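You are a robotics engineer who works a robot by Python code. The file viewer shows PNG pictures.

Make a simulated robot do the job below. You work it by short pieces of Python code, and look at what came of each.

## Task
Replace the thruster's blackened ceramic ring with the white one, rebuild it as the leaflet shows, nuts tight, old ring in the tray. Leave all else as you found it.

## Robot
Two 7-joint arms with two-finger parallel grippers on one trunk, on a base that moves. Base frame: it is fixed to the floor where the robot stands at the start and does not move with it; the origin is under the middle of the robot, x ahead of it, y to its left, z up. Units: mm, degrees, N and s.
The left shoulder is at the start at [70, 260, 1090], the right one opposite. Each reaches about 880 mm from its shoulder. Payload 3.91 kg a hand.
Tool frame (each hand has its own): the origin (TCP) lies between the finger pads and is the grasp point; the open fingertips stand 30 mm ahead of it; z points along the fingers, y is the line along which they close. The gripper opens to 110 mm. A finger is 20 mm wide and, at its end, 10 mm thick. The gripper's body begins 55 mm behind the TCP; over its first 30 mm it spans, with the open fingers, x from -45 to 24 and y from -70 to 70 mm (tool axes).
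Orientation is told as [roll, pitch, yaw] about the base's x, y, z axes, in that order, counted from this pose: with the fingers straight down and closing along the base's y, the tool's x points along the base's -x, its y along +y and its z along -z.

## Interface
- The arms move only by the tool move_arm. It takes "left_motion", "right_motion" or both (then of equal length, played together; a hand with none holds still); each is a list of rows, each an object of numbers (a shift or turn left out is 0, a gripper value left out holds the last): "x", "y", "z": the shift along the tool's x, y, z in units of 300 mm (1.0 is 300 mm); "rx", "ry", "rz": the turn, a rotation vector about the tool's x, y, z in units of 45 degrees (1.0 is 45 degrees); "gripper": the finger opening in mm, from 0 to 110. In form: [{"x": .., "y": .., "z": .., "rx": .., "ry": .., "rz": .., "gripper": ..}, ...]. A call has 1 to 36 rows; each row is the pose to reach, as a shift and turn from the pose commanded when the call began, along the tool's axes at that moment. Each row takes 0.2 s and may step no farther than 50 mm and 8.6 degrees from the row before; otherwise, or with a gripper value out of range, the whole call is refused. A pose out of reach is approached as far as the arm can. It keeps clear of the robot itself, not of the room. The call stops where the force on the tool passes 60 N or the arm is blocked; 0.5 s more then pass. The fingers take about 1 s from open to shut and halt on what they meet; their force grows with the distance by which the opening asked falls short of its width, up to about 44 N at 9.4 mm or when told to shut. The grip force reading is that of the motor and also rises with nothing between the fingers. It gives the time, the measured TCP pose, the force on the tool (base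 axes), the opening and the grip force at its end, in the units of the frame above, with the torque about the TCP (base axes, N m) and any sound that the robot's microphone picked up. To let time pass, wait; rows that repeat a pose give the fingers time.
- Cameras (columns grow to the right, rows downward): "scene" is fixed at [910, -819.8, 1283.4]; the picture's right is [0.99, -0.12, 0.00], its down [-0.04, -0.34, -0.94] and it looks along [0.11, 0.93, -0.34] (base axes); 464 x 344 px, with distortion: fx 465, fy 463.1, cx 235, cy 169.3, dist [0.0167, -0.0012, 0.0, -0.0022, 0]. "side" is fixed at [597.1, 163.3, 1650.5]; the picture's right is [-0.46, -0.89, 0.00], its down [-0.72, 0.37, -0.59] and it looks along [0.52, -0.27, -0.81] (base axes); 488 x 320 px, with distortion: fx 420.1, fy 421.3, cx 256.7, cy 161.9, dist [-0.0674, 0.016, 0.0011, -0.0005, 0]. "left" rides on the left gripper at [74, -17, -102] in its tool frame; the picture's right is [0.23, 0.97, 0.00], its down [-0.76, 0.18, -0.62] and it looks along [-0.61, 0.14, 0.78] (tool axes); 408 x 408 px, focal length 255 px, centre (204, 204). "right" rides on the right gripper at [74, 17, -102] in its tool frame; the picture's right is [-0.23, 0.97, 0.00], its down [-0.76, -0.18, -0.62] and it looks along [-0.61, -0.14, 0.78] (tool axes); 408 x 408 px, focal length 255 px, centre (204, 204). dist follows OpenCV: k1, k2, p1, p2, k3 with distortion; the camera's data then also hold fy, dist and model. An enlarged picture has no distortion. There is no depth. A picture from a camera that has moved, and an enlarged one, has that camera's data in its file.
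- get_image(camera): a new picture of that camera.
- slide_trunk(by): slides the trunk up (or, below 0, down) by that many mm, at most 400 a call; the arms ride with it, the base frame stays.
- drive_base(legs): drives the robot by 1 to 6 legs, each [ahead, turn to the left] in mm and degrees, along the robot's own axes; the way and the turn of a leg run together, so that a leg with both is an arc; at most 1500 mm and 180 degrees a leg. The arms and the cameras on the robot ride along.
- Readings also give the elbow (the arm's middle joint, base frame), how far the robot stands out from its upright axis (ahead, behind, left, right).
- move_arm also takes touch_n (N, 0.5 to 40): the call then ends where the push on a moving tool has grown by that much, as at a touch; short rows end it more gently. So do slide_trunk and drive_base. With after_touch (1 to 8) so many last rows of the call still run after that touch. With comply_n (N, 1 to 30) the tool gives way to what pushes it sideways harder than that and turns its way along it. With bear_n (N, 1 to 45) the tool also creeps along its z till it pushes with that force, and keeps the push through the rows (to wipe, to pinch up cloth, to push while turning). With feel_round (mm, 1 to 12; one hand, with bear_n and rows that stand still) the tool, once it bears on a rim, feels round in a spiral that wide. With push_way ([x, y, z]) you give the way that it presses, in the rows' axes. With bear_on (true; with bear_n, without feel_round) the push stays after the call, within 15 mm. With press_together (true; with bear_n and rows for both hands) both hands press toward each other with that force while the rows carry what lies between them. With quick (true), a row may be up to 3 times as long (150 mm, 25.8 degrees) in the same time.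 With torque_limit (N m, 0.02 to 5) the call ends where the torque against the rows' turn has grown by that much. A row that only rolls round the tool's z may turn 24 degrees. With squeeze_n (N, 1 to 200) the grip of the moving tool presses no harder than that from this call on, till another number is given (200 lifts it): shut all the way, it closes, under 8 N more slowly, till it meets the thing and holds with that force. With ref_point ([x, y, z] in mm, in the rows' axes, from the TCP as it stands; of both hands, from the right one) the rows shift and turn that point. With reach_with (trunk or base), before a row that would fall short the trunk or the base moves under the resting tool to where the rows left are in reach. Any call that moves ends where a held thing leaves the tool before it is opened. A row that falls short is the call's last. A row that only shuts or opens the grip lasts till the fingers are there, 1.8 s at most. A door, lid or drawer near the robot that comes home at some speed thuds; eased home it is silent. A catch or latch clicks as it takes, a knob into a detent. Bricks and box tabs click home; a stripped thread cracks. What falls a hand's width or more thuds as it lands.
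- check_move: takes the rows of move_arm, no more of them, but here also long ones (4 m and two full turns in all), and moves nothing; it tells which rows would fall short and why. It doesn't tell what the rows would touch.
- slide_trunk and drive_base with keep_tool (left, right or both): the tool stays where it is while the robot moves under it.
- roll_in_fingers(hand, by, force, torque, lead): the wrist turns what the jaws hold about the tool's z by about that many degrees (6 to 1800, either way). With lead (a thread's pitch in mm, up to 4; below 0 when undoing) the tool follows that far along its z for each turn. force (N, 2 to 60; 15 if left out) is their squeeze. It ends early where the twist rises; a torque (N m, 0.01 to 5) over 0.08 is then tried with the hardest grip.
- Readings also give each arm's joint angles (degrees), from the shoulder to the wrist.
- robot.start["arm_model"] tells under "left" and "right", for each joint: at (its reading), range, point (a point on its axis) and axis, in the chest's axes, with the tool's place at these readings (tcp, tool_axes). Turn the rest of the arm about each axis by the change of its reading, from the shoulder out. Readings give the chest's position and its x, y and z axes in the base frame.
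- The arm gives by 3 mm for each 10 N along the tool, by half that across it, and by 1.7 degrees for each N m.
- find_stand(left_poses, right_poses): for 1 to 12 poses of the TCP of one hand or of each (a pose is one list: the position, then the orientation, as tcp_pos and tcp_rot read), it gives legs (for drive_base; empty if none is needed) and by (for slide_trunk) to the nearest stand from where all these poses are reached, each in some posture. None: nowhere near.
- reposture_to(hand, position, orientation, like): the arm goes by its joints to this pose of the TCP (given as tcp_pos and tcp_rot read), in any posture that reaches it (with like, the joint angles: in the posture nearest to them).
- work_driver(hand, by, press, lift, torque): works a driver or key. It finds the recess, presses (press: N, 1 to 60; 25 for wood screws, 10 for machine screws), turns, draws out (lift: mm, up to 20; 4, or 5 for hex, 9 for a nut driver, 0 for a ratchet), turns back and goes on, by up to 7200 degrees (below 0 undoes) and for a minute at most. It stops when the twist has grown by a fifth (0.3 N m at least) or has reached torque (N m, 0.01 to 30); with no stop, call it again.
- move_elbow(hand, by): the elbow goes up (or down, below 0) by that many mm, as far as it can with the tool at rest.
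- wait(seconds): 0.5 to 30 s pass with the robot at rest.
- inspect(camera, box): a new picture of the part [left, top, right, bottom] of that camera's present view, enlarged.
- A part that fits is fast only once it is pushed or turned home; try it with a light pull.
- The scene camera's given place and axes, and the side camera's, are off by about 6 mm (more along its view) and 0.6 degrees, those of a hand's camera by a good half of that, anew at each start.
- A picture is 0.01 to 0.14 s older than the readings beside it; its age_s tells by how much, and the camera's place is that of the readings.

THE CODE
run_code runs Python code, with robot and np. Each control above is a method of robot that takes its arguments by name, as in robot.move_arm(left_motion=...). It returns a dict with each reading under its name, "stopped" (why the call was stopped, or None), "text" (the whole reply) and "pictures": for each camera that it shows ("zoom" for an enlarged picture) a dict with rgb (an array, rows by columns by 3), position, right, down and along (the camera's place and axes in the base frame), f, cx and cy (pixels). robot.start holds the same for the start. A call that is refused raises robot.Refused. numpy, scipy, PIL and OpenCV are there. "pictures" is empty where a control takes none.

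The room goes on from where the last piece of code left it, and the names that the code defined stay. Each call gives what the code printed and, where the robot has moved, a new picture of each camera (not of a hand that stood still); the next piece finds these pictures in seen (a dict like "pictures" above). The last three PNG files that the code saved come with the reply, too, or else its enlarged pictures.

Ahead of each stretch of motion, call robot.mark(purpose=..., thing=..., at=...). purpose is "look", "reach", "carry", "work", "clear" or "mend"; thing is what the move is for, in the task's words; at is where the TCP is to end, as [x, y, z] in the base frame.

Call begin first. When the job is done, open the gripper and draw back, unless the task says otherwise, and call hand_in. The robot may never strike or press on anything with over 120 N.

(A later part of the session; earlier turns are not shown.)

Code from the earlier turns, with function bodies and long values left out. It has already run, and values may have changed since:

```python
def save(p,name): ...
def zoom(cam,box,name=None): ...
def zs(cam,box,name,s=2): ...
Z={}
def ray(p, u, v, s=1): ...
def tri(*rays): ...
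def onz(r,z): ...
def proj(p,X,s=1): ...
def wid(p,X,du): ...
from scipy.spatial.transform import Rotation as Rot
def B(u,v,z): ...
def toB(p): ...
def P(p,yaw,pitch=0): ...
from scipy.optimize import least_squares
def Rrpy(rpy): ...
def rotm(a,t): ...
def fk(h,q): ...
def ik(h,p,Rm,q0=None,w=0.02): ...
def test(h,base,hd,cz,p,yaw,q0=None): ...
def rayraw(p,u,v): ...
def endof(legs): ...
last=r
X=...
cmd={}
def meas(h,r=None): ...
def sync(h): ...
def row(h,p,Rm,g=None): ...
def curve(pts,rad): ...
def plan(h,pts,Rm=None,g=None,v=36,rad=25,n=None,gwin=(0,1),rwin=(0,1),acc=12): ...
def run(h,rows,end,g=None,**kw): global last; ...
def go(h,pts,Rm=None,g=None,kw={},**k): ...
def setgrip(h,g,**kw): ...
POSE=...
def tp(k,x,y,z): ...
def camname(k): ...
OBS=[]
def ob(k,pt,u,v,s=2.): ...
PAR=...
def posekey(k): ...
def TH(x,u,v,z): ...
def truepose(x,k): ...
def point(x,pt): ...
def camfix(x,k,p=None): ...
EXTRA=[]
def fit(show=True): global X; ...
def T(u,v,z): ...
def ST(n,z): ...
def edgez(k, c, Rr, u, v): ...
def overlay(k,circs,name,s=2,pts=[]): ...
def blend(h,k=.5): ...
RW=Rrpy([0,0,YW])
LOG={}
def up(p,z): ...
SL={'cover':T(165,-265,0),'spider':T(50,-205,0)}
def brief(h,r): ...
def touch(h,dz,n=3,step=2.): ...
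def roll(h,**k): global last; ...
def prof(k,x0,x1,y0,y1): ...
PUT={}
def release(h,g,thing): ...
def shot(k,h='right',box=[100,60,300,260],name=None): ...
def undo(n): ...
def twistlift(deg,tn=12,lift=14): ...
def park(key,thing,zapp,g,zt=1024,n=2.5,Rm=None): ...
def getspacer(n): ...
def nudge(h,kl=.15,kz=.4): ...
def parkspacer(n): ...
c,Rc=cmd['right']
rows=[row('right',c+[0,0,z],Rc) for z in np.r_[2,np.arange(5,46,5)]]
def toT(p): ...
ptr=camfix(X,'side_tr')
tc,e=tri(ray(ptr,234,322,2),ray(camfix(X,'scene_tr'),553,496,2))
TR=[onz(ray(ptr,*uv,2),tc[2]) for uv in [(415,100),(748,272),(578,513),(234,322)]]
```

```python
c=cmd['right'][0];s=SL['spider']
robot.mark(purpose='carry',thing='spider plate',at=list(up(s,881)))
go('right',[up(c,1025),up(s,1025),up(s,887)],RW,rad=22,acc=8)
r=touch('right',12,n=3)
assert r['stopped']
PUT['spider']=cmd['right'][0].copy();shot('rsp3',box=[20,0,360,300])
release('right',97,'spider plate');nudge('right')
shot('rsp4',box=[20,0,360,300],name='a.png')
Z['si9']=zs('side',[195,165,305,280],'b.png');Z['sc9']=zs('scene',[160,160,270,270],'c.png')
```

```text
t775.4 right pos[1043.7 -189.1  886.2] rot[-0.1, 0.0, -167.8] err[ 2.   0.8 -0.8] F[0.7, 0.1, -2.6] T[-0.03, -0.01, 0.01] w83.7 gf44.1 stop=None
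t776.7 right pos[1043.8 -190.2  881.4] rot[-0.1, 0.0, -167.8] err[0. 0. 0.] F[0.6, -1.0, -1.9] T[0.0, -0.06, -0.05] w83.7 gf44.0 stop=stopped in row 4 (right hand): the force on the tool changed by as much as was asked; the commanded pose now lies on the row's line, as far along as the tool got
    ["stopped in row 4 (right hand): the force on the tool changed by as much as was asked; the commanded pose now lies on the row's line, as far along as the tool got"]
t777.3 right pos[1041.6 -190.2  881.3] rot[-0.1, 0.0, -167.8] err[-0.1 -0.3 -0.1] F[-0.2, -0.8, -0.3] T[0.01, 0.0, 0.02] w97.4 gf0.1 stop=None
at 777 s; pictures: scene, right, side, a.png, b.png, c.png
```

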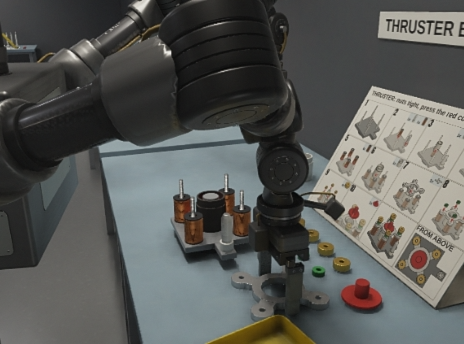

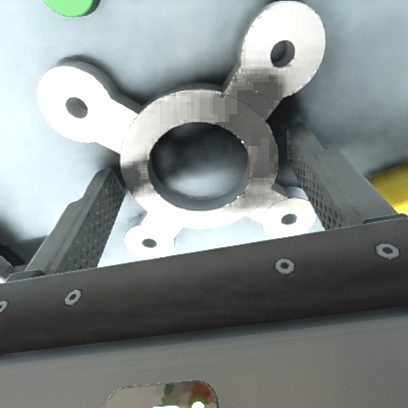

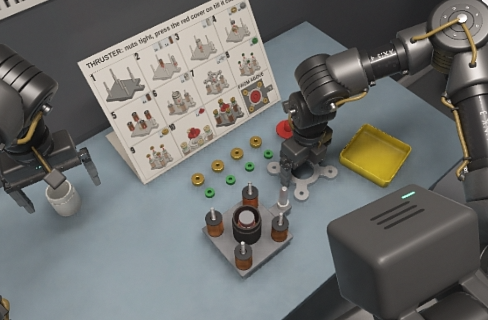

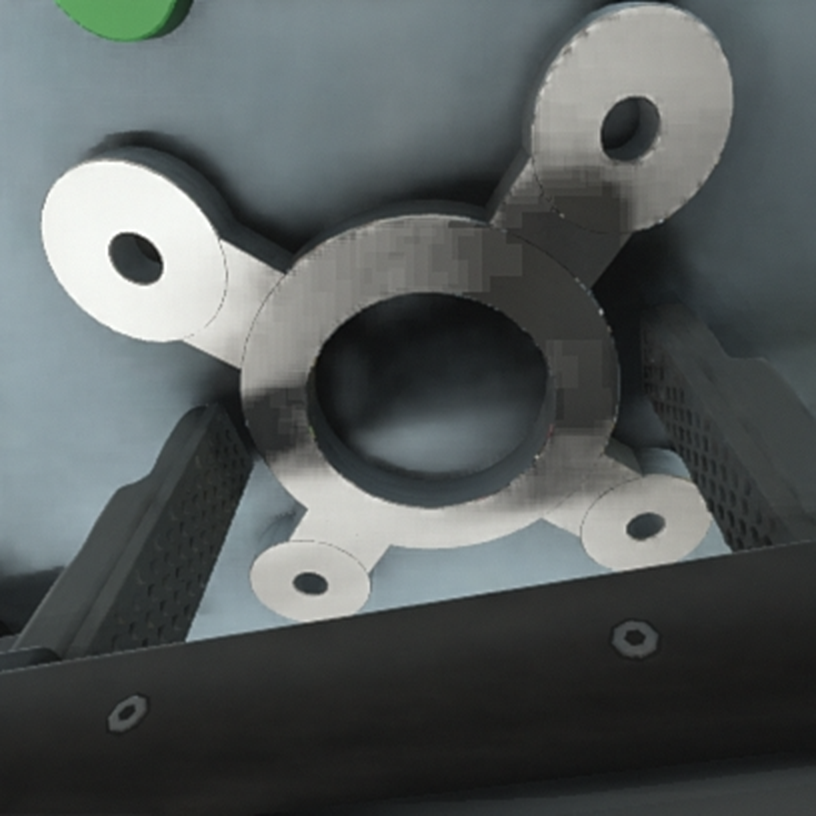

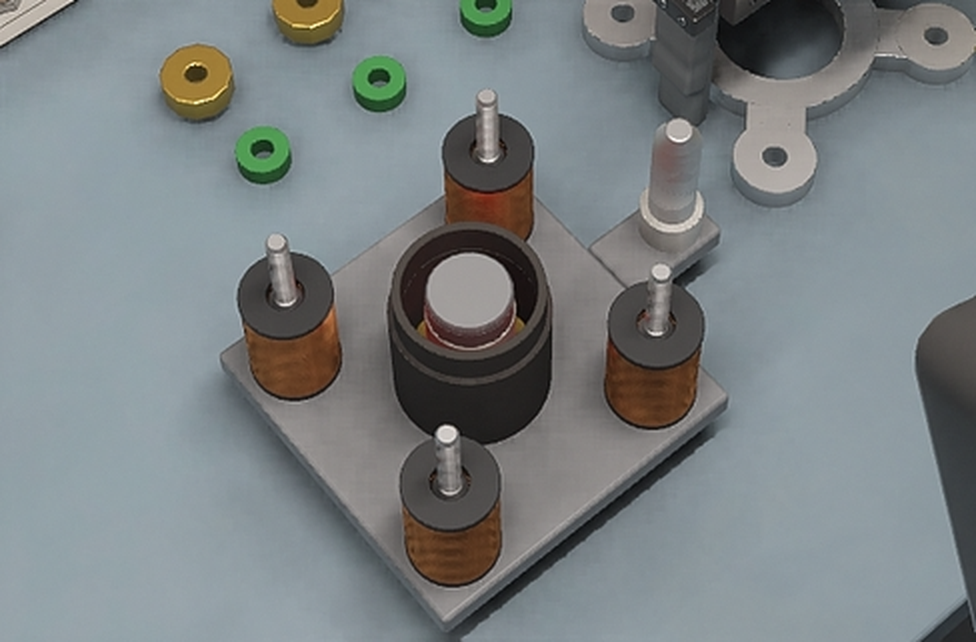

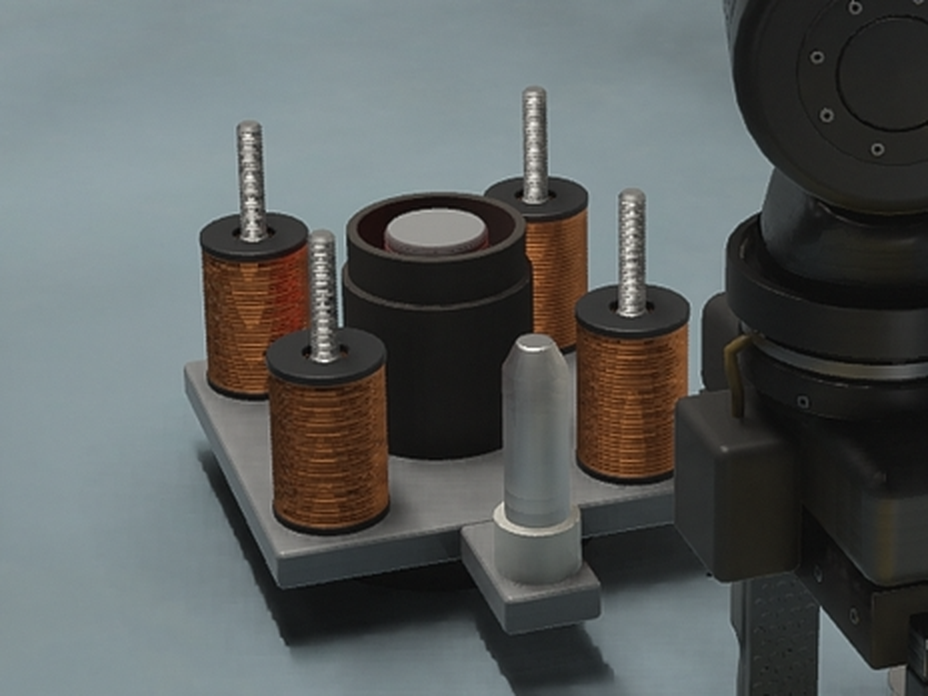

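```python
c=cmd['right'][0]
robot.mark(purpose='reach',thing='blackened ceramic ring',at=list(T(0,0,940)))
go('right',[up(c,1020),T(0,0,1020),T(0,0,940)],RW,g=76,gwin=(0.25,1),rad=28)
nudge('right')
shot('rk0',box=[20,0,360,300])
r=setgrip('right',0,squeeze_n=25)
shot('rk1',box=[20,0,360,300],name='b.png');zs('scene',[160,160,270,270],'c.png')
LOG['ring_pick']=cmd['right'][0].copy()
```

```text
t780.7 right pos[950.4   2.2 941.1] rot[-0.2, 0.1, -167.8] err[0.5 1.7 1.1] F[0.7, -1.0, 1.1] T[-0.04, 0.0, 0.03] w76.5 gf0.0 stop=None
t782.4 right pos[950.4   2.6 940.9] rot[-0.1, 0.0, -167.9] err[0.4 1.8 0.5] F[1.0, 0.0, -0.2] T[-0.02, 0.01, 0.02] w57.3 gf26.0 stop=None
at 782 s; pictures: scene, right, side, b.png, c.png
```

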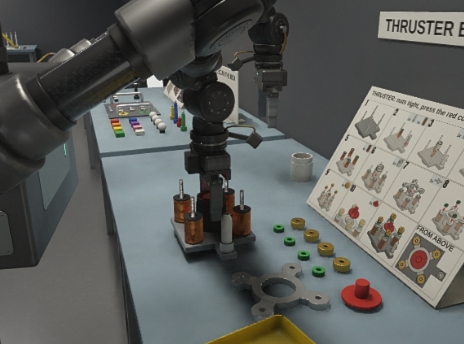

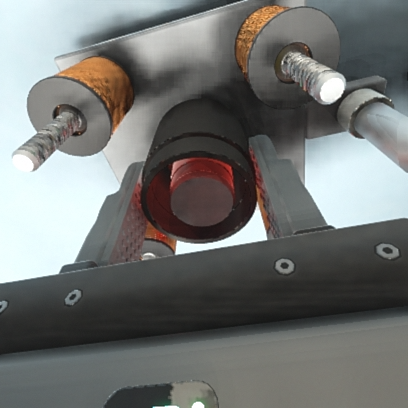

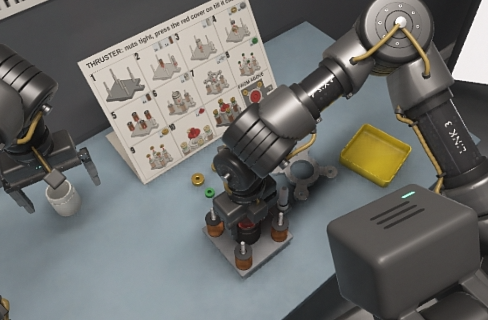

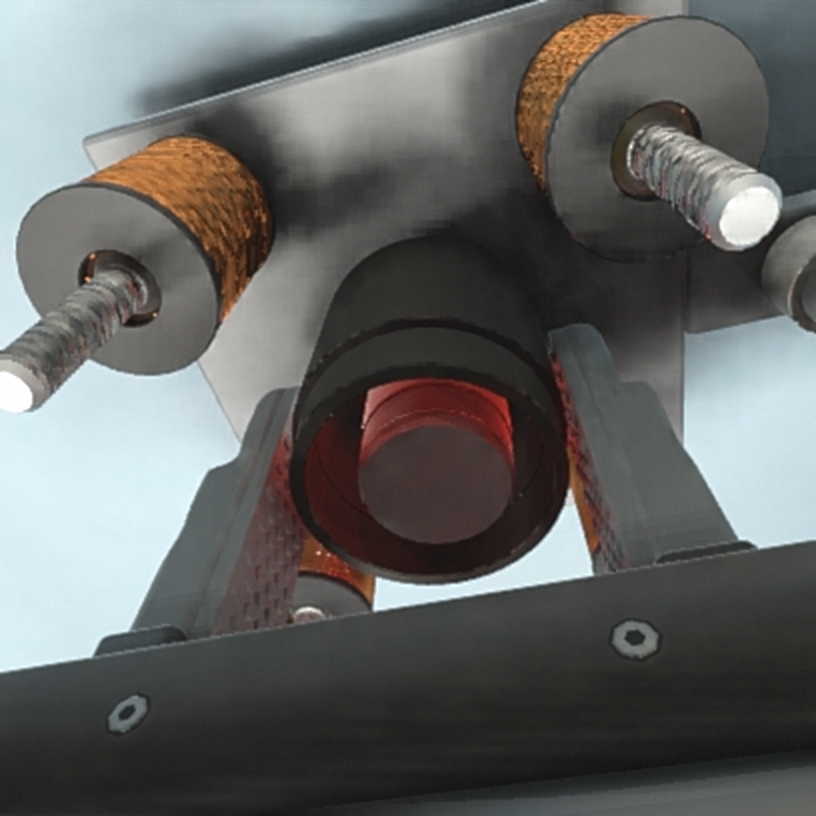

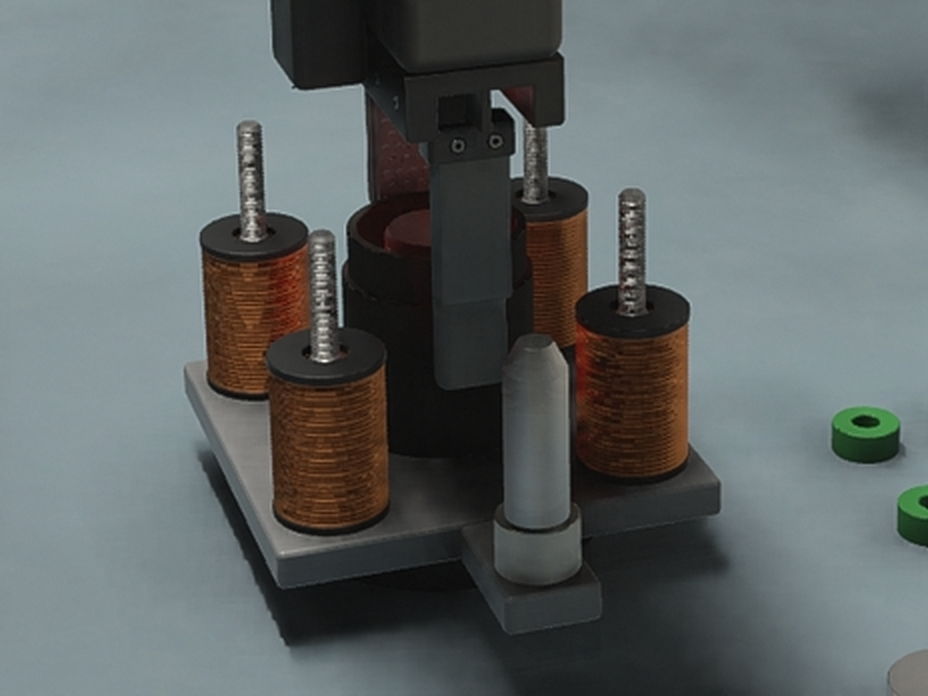

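```python
robot.mark(purpose='carry',thing='blackened ceramic ring',at=list(T(0,0,1042)))
c,Rc=cmd['right']
rows=[row('right',c+[0,0,z],Rc) for z in np.r_[2,np.arange(5,31,5)]]
r=run('right',rows,(c+[0,0,30],Rc),touch_n=10)
assert not r['stopped']
go('right',[up(c,1042)],RW,v=20,acc=10)
shot('rk2',box=[20,0,360,300],name='b.png');Z['sc10']=zs('scene',[160,140,270,260],'c.png');Z['si10']=zs('side',[195,165,305,280],'a.png')
```

```text
t784.3 right pos[950.   -0.7 970.2] rot[-0.1, 0.1, -167.9] err[ 0.  -1.5 -0.2] F[-0.7, 0.1, -1.1] T[-0.01, -0.02, -0.01] w57.3 gf25.8 stop=None
t785.8 right pos[ 950.5    1.3 1042. ] rot[-0.1, 0.0, -167.9] err[0.5 0.5 0. ] F[0.8, 0.0, -1.3] T[0.0, 0.0, -0.03] w57.3 gf25.8 stop=None
at 786 s; pictures: scene, right, side, b.png, c.png, a.png
```

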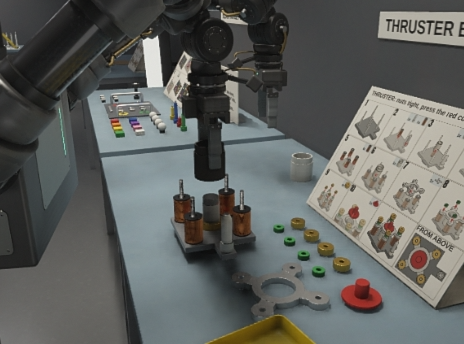

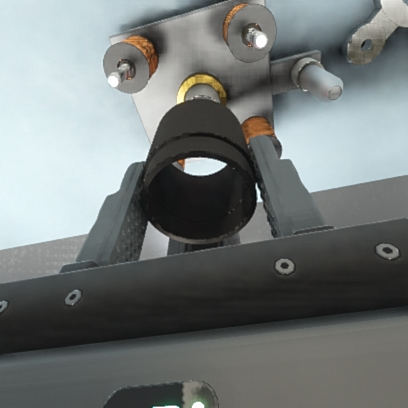

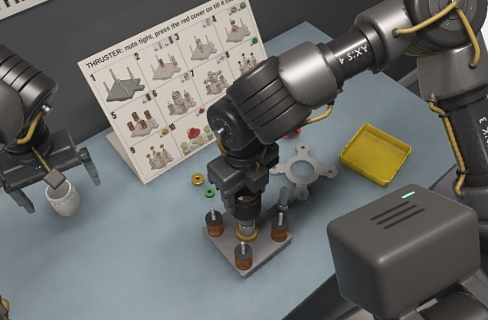

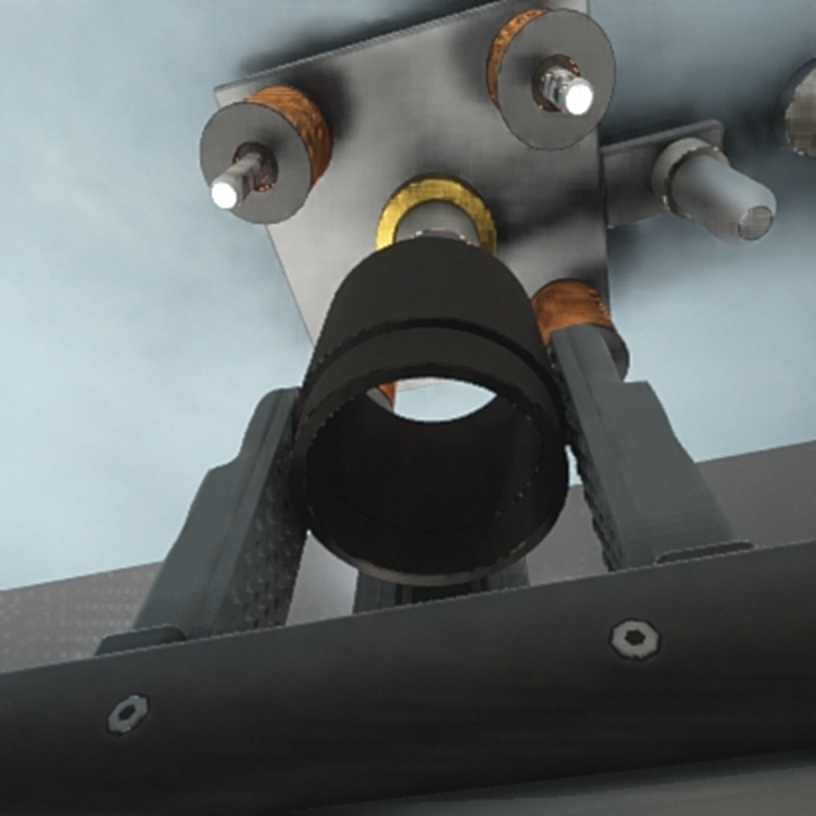

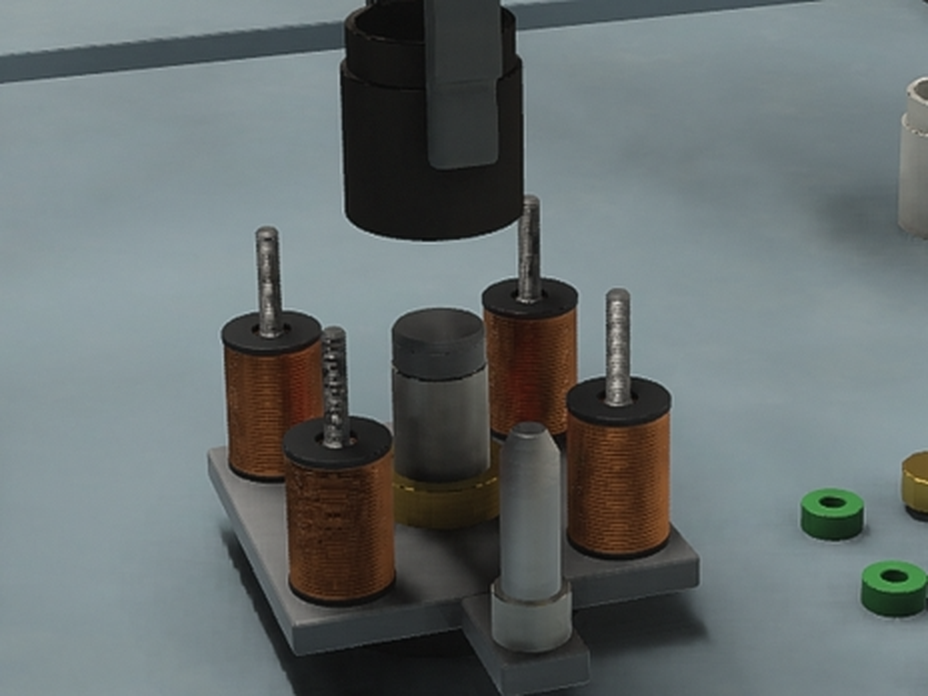

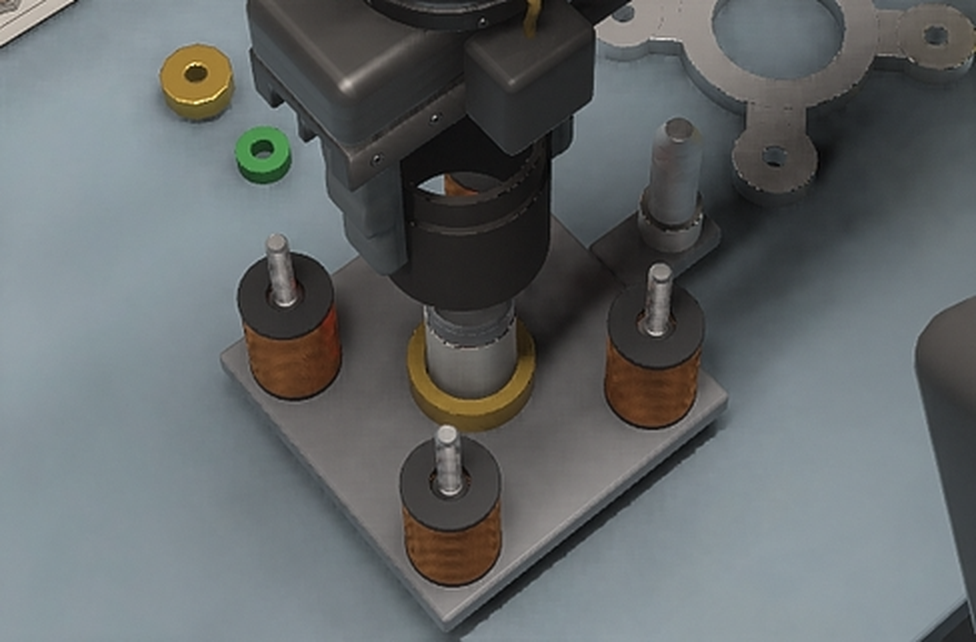

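```python
OBS[:]=[o for o in OBS if not (o[0]=='l0' and o[1]=='ring')];ob('l0','ring',390,518,2)
for n,u,v in [('sB',224,193),('sA',576,98),('cath',756,222)]: ob('rk2',n,u,v,1.5)
for n,u,v in [('sB',72,311),('sA',663,163)]: ob('rsp0',n,u,v,1.5)
ob('rk1','sA',749,216,2)
# nominal mounts from the pictures' data
MNT={}
for h in ('left','right'):
    ps=[];Rs=[]
    for k,(hh,p,Rm,w) in POSE.items():
        if hh==h and k in Z:
            q=Z[k];ps.append(Rm.T@(q['position']-p));Rs.append(Rm.T@np.array([q['right'],q['down'],q['along']]).T)
    print(h,len(ps),np.median(ps,0),np.std(ps,0));MNT[h]=(np.median(ps,0),Rot.from_matrix(Rs).mean().as_matrix())
    print(np.round(MNT[h][1].T,4).tolist())
```

```text
left 3 [  76.   -16.7 -101.7] [0.2 0.1 0.1]
[[0.2274, 0.9738, -0.0018], [-0.7616, 0.1767, -0.6234], [-0.6068, 0.1431, 0.7819]]
right 42 [  74.1   17.1 -101. ] [0.9 0.9 0.8]
[[-0.2274, 0.9738, 0.0006], [-0.7616, -0.1775, -0.6233], [-0.6068, -0.1422, 0.782]]
at 786 s; pictures: none, as the robot has not moved
```

```python
MNT['right']=(np.array([74,17,-102.]),MNT['right'][1]);MNT['left']=(np.array([74,-17,-102.]),MNT['left'][1])
def avgpose(k):
    h,p,Rm,w=POSE[k];q=Z[k];p2=q['position']-Rm@MNT[h][0];return (h,(p+p2)/2,Rm,w)
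done={}
for k in list(POSE):
    if k in Z:
        i=id(POSE[k])
        if i not in done: done[i]=(POSE[k],avgpose(k))
        POSE[k]=done[i][1]
def shot(k,h='right',box=[100,60,300,260],name=None):
    Z[k]=zs(h,box,name) if name else zoom(h,box);POSE[k]=(h,*meas(h),last[h+'_width']);POSE[k]=avgpose(k)
def toolcam(x,h,p):
    m,A=MNT[h];pos=m+A@np.array([x[f'{h}t{i}'] for i in range(3)]);A=A@Rot.from_rotvec(np.radians([x[f'{h}r{i}'] for i in range(3)])).as_matrix()
    return dict(position=pos,right=A[:,0],down=A[:,1],along=A[:,2],f=p['f'],cx=p['cx'],cy=p['cy'],rgb=p['rgb'])
_camfix_old=camfix
def camfix(x,k,p=None):
    p=p or Z[k];c=camname(k)
    if c not in ('left','right'): return _camfix_old(x,k,p)
    t=toolcam(x,c,p);pp,Rm,_=truepose(x,k)
    return dict(t,position=pp+Rm@t['position'],right=Rm@t['right'],down=Rm@t['down'],along=Rm@t['along'])
import inspect as _i
OBS[:]=[o for o in OBS if not (o[0]=='r1' and o[1]=='sC')]
def fit(show=True):
    global X
    par=dict(PAR)
    used={posekey(o[0]) for o in OBS if o[0] in POSE}|{posekey(o[1][0]) for o in OBS if isinstance(o[1],tuple)}
    for k in used:
        for i in range(3): par[f'{k}p{i}']=(0,.6);par[f'{k}w{i}']=(0,.08)
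    ks=list(par);m=np.array([par[k][0] for k in ks],float);sd=np.array([par[k][1] for k in ks],float)
    def f(v):
        x=dict(zip(ks,m+v*sd));cams={k:camfix(x,k) for k in {o[0] for o in OBS}}
        return np.r_[np.concatenate([(proj(cams[k],point(x,pt),2)-[u,vv])/s for k,pt,u,vv,s in OBS]),[e(x) for e in EXTRA],v]
    v0=(np.array([X.get(k,par[k][0]) for k in ks])-m)/sd
    s=least_squares(f,v0,loss='soft_l1',f_scale=2,max_nfev=25);X=dict(zip(ks,m+s.x*sd));e=np.sqrt(np.diag(np.linalg.inv(s.jac.T@s.jac)))*sd
    print({k:(round(float(X[k]),2),round(float(ee),2)) for k,ee in zip(ks,e) if k in PAR})
    if show:
        for o,rr in zip(OBS,s.fun[:2*len(OBS)].reshape(-1,2)):
            if np.abs(rr).max()>1.5: print(o,rr*o[4])
fit()
YW=X['yaw']-180;RW=Rrpy([0,0,YW]);YL=X['yaw']-90;RL=Rrpy([0,0,YL])
Rg=point(X,'ring');TRC=np.mean(TR,0)
sync('left')
rowsR,endR=plan('right',[up(TRC,1042),up(TRC,922)],RW,rad=60)
rowsL,endL=plan('left',[up(Rg,975),up(Rg,909)],RL,g=84,rad=40,n=len(rowsR),rwin=(0,0.7))
print(len(rowsR),robot.check_move(left_motion=rowsL,right_motion=rowsR)['text'])
```

```text
{'cx': (950.1, 0.27), 'cy': (0.22, 0.26), 'yaw': (12.14, 0.12), 'a': (46.03, 0.12), 'zs': (967.06, 0.49), 'dn': (1.65, 0.35), 'zk': (972.53, 0.52), 'kx': (-0.09, 0.15), 'ky': (-0.02, 0.16), 'cu': (-0.07, 0.2), 'cv': (-97.23, 0.3), 'zc': (948.8, 0.58), 'hp': (66.44, 0.42), 'zp': (878.78, 0.95), 'rx': (1211.01, 1.21), 'ry': (318.65, 0.87), 'rz': (910.84, 1.34), 'fw': (9.82, 0.14), 'fy': (0.93, 0.22), 'scenet0': (-7.1, 2.2), 'scener0': (0.24, 0.15), 'scenet1': (-4.19, 2.38), 'scener1': (-0.1, 0.14), 'scenet2': (3.67, 2.78), 'scener2': (0.39, 0.16), 'sidet0': (-0.01, 2.36), 'sider0': (-0.03, 0.19), 'sidet1': (-1.59, 2.7), 'sider1': (0.14, 0.17), 'sidet2': (-6.99, 1.72), 'sider2': (0.23,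 0.1), 'rightt0': (1.79, 0.52), 'rightr0': (0.1, 0.17), 'rightt1': (0.1, 0.49), 'rightr1': (0.41, 0.17), 'rightt2': (4.01, 0.51), 'rightr2': (0.32, 0.12), 'leftt0': (-2.06, 0.76), 'leftr0': (0.13, 0.22), 'leftt1': (3.33, 0.68), 'leftr1': (0.06, 0.23), 'leftt2': (-5.09, 0.79), 'leftr2': (-0.32, 0.18)}
('sc1', ('r1', -1, 1, 8), 440, 323, 5) [10.8 -0.2]
('r0', ('r0', -1, 1, 0), 317, 512, 4) [1.1 7.1]
('rk2', 'sA', 576, 98, 1.5) [ 2.3 -0.4]
16 every row is in reach
at 786 s; pictures: scene, side
```

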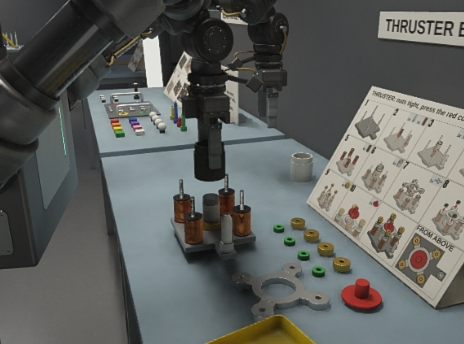

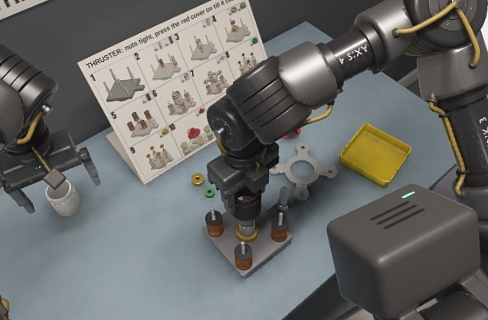

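```python
robot.mark(purpose='carry',thing='blackened ceramic ring',at=list(up(TRC,911)))
go('right',[up(TRC,1042),up(TRC,920)],RW,rad=60)
r=touch('right',16,n=2.5)
shot('rk3',box=[20,0,360,300],name='b.png');zs('side',[325,110,425,200],'a.png')
```

```text
t789.3 right pos[ 996.2 -364.2  918.3] rot[-0.1, 0.0, -167.8] err[ 1.  -0.8 -1.7] F[0.4, 0.7, -1.1] T[-0.03, 0.0, -0.01] w57.3 gf25.7 stop=None
t791.1 right pos[ 996.5 -364.4  910.6] rot[-0.1, 0.1, -167.9] err[0. 0. 0.] F[0.1, 0.0, 0.7] T[-0.01, -0.04, -0.01] w57.3 gf25.5 stop=stopped in row 6 (right hand): the force on the tool changed by as much as was asked; the commanded pose now lies on the row's line, as far along as the tool got
    ["stopped in row 6 (right hand): the force on the tool changed by as much as was asked; the commanded pose now lies on the row's line, as far along as the tool got"]
at 791 s; pictures: scene, right, side, b.png, a.png
```

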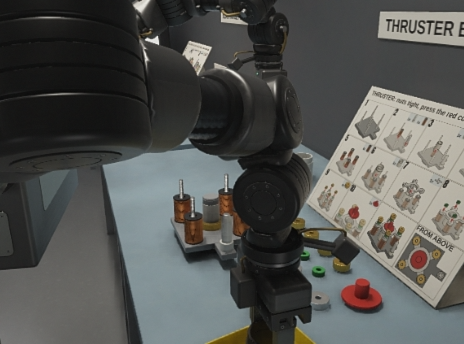

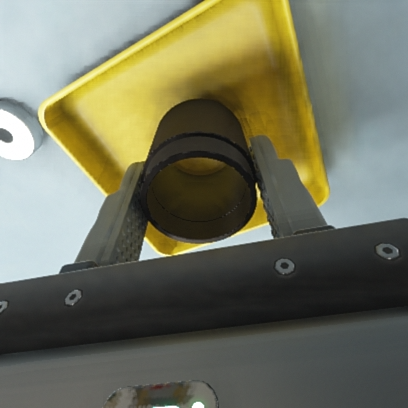

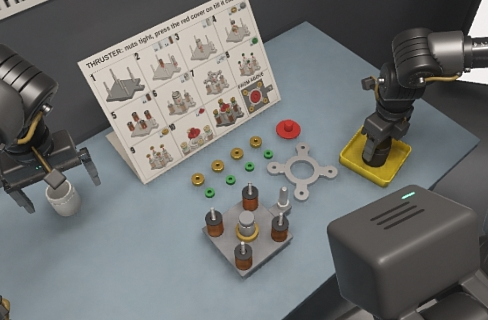

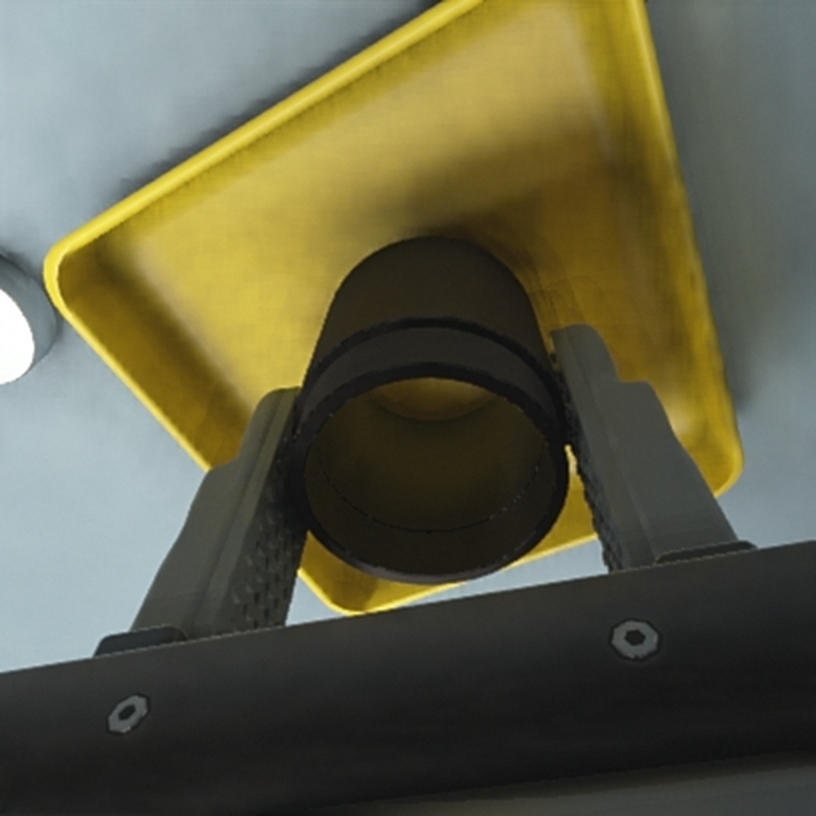

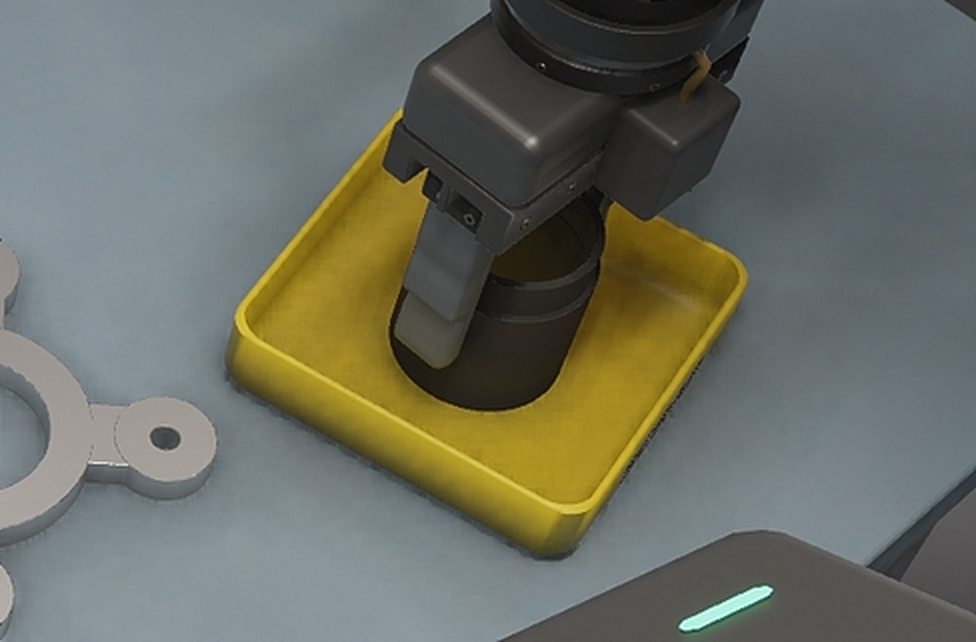

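```python
release('right',76,'blackened ceramic ring');nudge('right')
c=cmd['right'][0];s=PUT['spider']
robot.mark(purpose='reach',thing='spider plate',at=list(s))
go('right',[up(c,975),up(s,975),s],RW,g=97,gwin=(0.15,1),rad=24,kw=dict(squeeze_n=200))
shot('rsp5',box=[20,0,360,300],name='a.png')
sync('left')
robot.mark(purpose='reach',thing='white ceramic ring',at=list(up(Rg,909)))
go('left',[up(Rg,975),up(Rg,909)],RL,g=84,rad=40,n=14,rwin=(0,0.75))
shot('lw0','left',box=[50,20,350,300],name='b.png');overlay('lw0',[(up(Rg,911.5),27.5),(up(Rg,849),29)],'b.png',pts=[tp('lw0',0,0,-2.5)])
print(last['left_joint angles'])
Z['scw']=zs('scene',[270,130,335,190],'c.png')
```

```text
t791.6 right pos[ 994.2 -363.8  910.7] rot[-0.1, 0.1, -167.9] err[-1.  -0.4  0.3] F[-0.8, 0.7, -0.1] T[-0.04, -0.01, 0.02] w76.2 gf0.0 stop=None
t794.4 right pos[1041.  -190.   882.1] rot[-0.1, 0.0, -167.9] err[-0.7 -0.1  0.7] F[-0.3, -0.7, 0.3] T[-0.03, 0.02, 0.0] w97.1 gf0.0 stop=None
Traceback (most recent call last):
  File "code49", line 9, in <module>
    go('left',[up(Rg,975),up(Rg,909)],RL,g=84,rad=40,n=14,rwin=(0,0.75))
    ~~^^^^^^^^^^^^^^^^^^^^^^^^^^^^^^^^^^^^^^^^^^^^^^^^^^^^^^^^^^^^^^^^^^
  File "code13", line 61, in go
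    rows,end=plan(h,pts,Rm,g,**k);return run(h,rows,end,g,**kw)
                                         ~~~^^^^^^^^^^^^^^^^^^^
  File "code13", line 55, in run
    r=getattr(robot,'move_arm')(**{h+'_motion':rows},**kw);last=r
Refused: row 4 steps farther than a row can; nothing moved
at 794 s; pictures: scene, right, side, a.png
```

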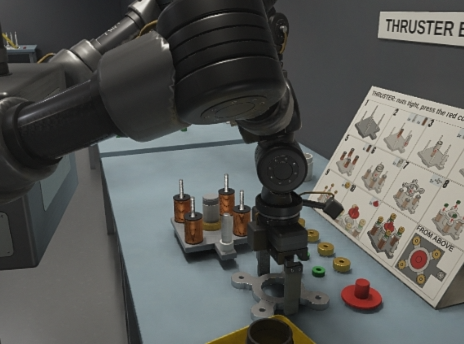

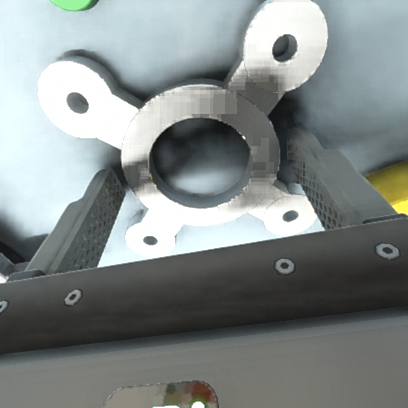

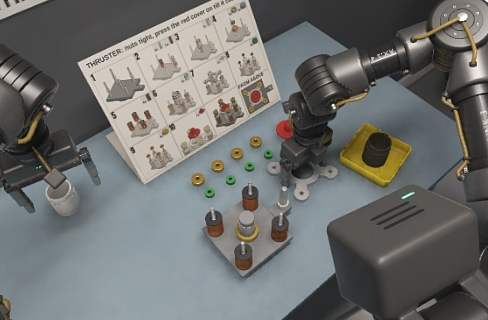

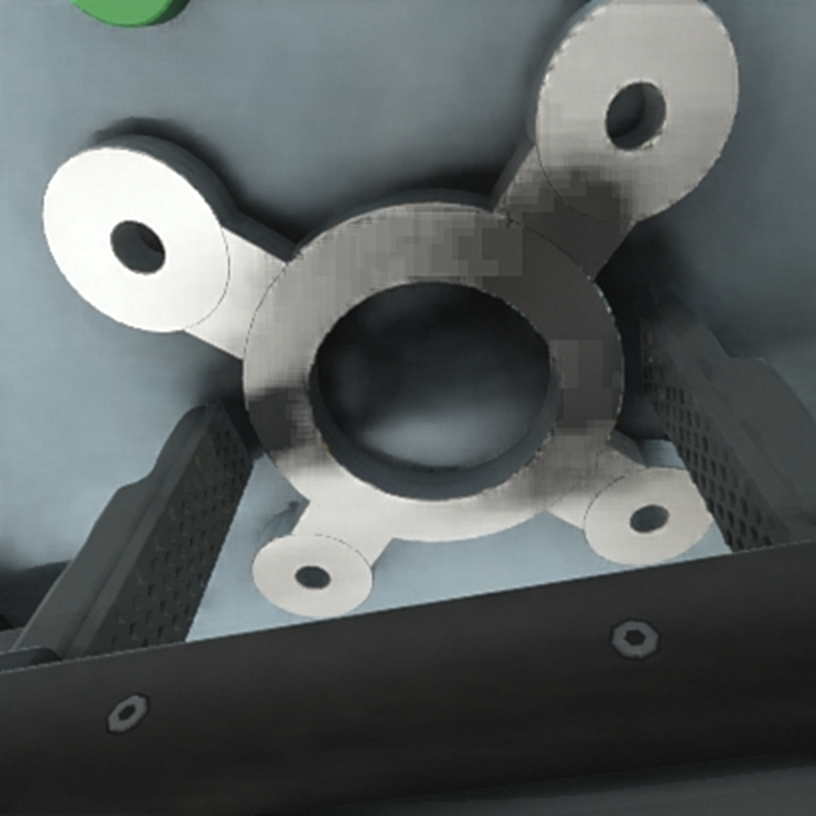

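```python
go('left',[up(Rg,975),up(Rg,909)],RL,g=84,rad=40,rwin=(0,0.75))
shot('lw0','left',box=[50,20,350,300],name='b.png');overlay('lw0',[(up(Rg,911.5),27.5),(up(Rg,849),29)],'b.png',pts=[tp('lw0',0,0,-2.5)])
print(last['left_joint angles'])
Z['scw']=zs('scene',[270,130,335,190],'c.png')
```

```text
t797.9 left pos[1212.8  317.7  908.6] rot[-0.3, -0.1, -77.8] err[ 1.8 -1.  -0.4] F[0.1, 0.6, 0.3] T[0.0, -0.01, -0.01] w84.1 gf0.0 stop=None
[110.1, 13.0, -136.6, 50.6, -68.7, 41.4, 48.1]
at 798 s; pictures: scene, left, side, b.png, c.png
```

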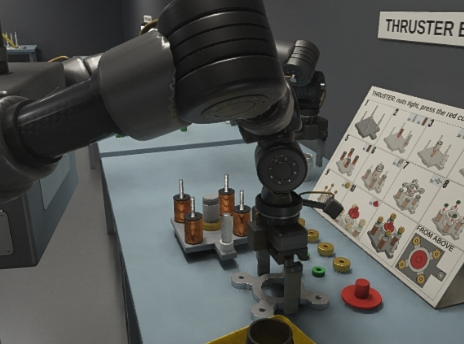

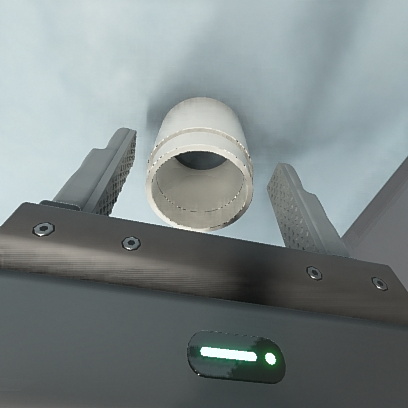

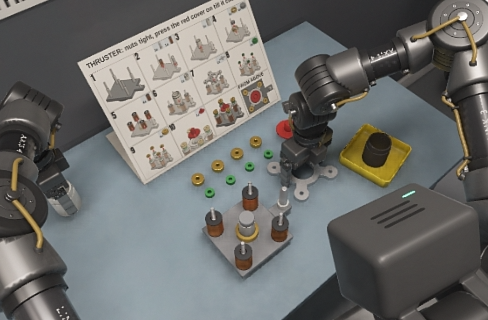

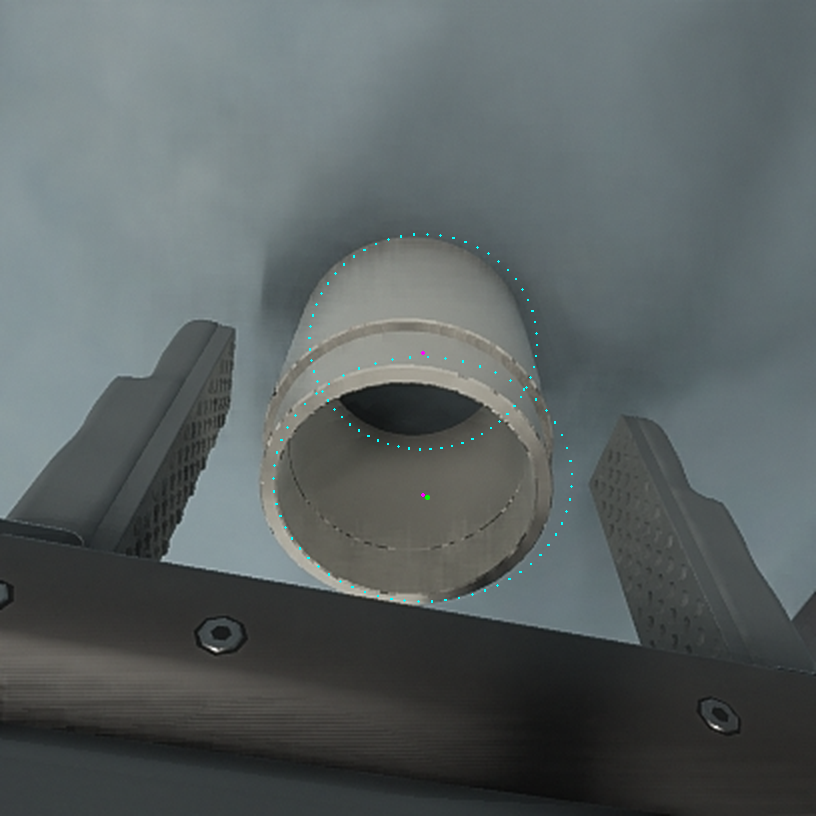

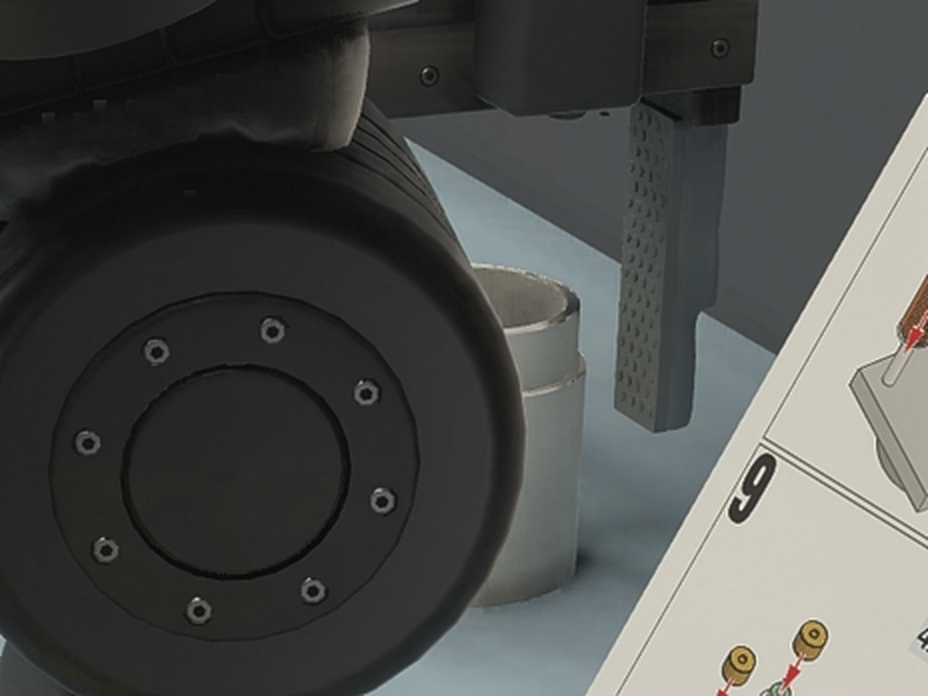

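```python
def fitcirc(cam,pts,z=None,Rr=None,z0=0,s=2):
    rays=[ray(cam,u,v,s) for u,v in pts]
    def un(v):
        v=list(v);c=v[:2];zz=z if z is not None else v[2];rr=Rr if Rr is not None else v[-1];return np.array(c),zz,rr
    def f(v):
        c,zz,rr=un(v);return [np.linalg.norm(onz(r,zz)[:2]-c)-rr for r in rays]
    zz=z if z is not None else z0
    c0=np.mean([onz(r,zz)[:2] for r in rays],0);v0=list(c0)+([z0] if z is None else [])+([10.] if Rr is None else [])
    s_=least_squares(f,v0);c,zz,rr=un(s_.x);return np.array([*c,zz]),round(float(rr),2),np.round(s_.fun,2)
tcl=toolcam(X,'left',Z['lw0'])
pts=[(260,485),(552,492),(407,363),(407,602),(300,402),(514,405),(300,567),(512,568)]
print(fitcirc(tcl,pts,z=-2.5),fitcirc(tcl,pts,Rr=27.3))
tcr=toolcam(X,'right',Z['rk1'])
print(fitcirc(tcr,[(293,480),(568,470),(430,363),(436,583)],z=-3))
c,Rc=cmd['left'];tgt=c+Rc@np.array([0,-3,0])
rw=row('left',tgt,Rc)
r=run('left',[dict(rw,gripper=70.),dict(rw,gripper=0.)],(tgt,Rc),0,squeeze_n=25)
shot('lw1','left',box=[50,20,350,300],name='b.png')
```

```text
(array([-1.3, -3.8, -2.5]), 27.25, array([-0.1, -0. ,  0.2, -0.3, -0.2, -0.1,  0.4,  0.2])) (array([-1.4, -3.8, -2.3]), 27.3, array([-0.1, -0. ,  0.2, -0.3, -0.2, -0.1,  0.4,  0.2]))
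(array([-2.3, -0.5, -3. ]), 27.29, array([-0.1, -0.1,  0.1,  0.1]))
t799.3 left pos[1209.3  318.6  908.5] rot[-0.3, -0.1, -77.8] err[ 1.2  0.6 -0.5] F[-0.5, 0.1, -0.4] T[-0.02, -0.06, 0.01] w57.7 gf15.4 stop=None
at 799 s; pictures: scene, left, side, b.png
```

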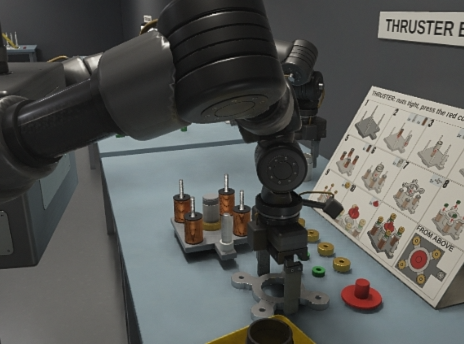

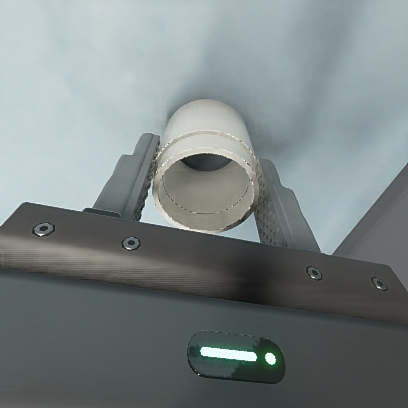

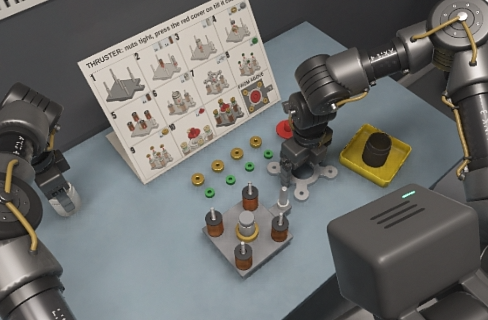

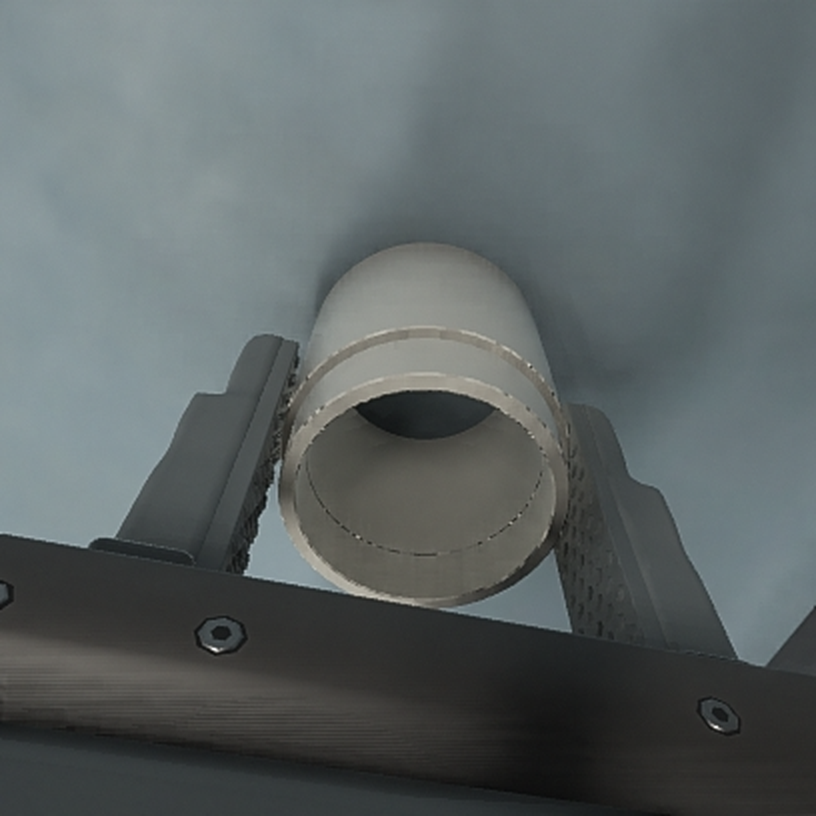

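```python
tcl=toolcam(X,'left',Z['lw1'])
wr,_,res=fitcirc(tcl,[(279,490),(569,502),(425,373),(423,607)],z=-2.5);print(wr,_,res)
off=RL@np.array([wr[0],0,0])
c=cmd['left'][0]
robot.mark(purpose='carry',thing='white ceramic ring',at=list(T(0,0,940)-off))
rows,end=plan('left',[up(c,945),T(150,150,1045),T(0,0,1045)-off,T(0,0,990)-off,T(0,0,963)-off],RL,rad=28,acc=8)
print(robot.check_move(left_motion=rows)['text'])
r=run('left',rows,end);print(r['left_joint angles'])
shot('lw2','left',box=[0,0,408,300],name='b.png');Z['sc11']=zs('scene',[170,175,255,260],'c.png');Z['si11']=zs('side',[195,165,305,280],'a.png')
```

```text
[-1.8 -0.1 -2.5] 27.15 [ 0.1  0.1 -0.1 -0.1]
every row is in reach
t803.7 left pos[951.    2.  961.7] rot[-0.2, -0.1, -77.8] err[ 1.3  0.  -1.3] F[0.4, 1.2, -1.5] T[-0.03, 0.0, 0.0] w57.1 gf26.1 stop=None
[124.7, -1.5, -105.3, 109.1, -62.8, 27.5, 123.5]
at 804 s; pictures: scene, left, side, b.png, c.png, a.png
```

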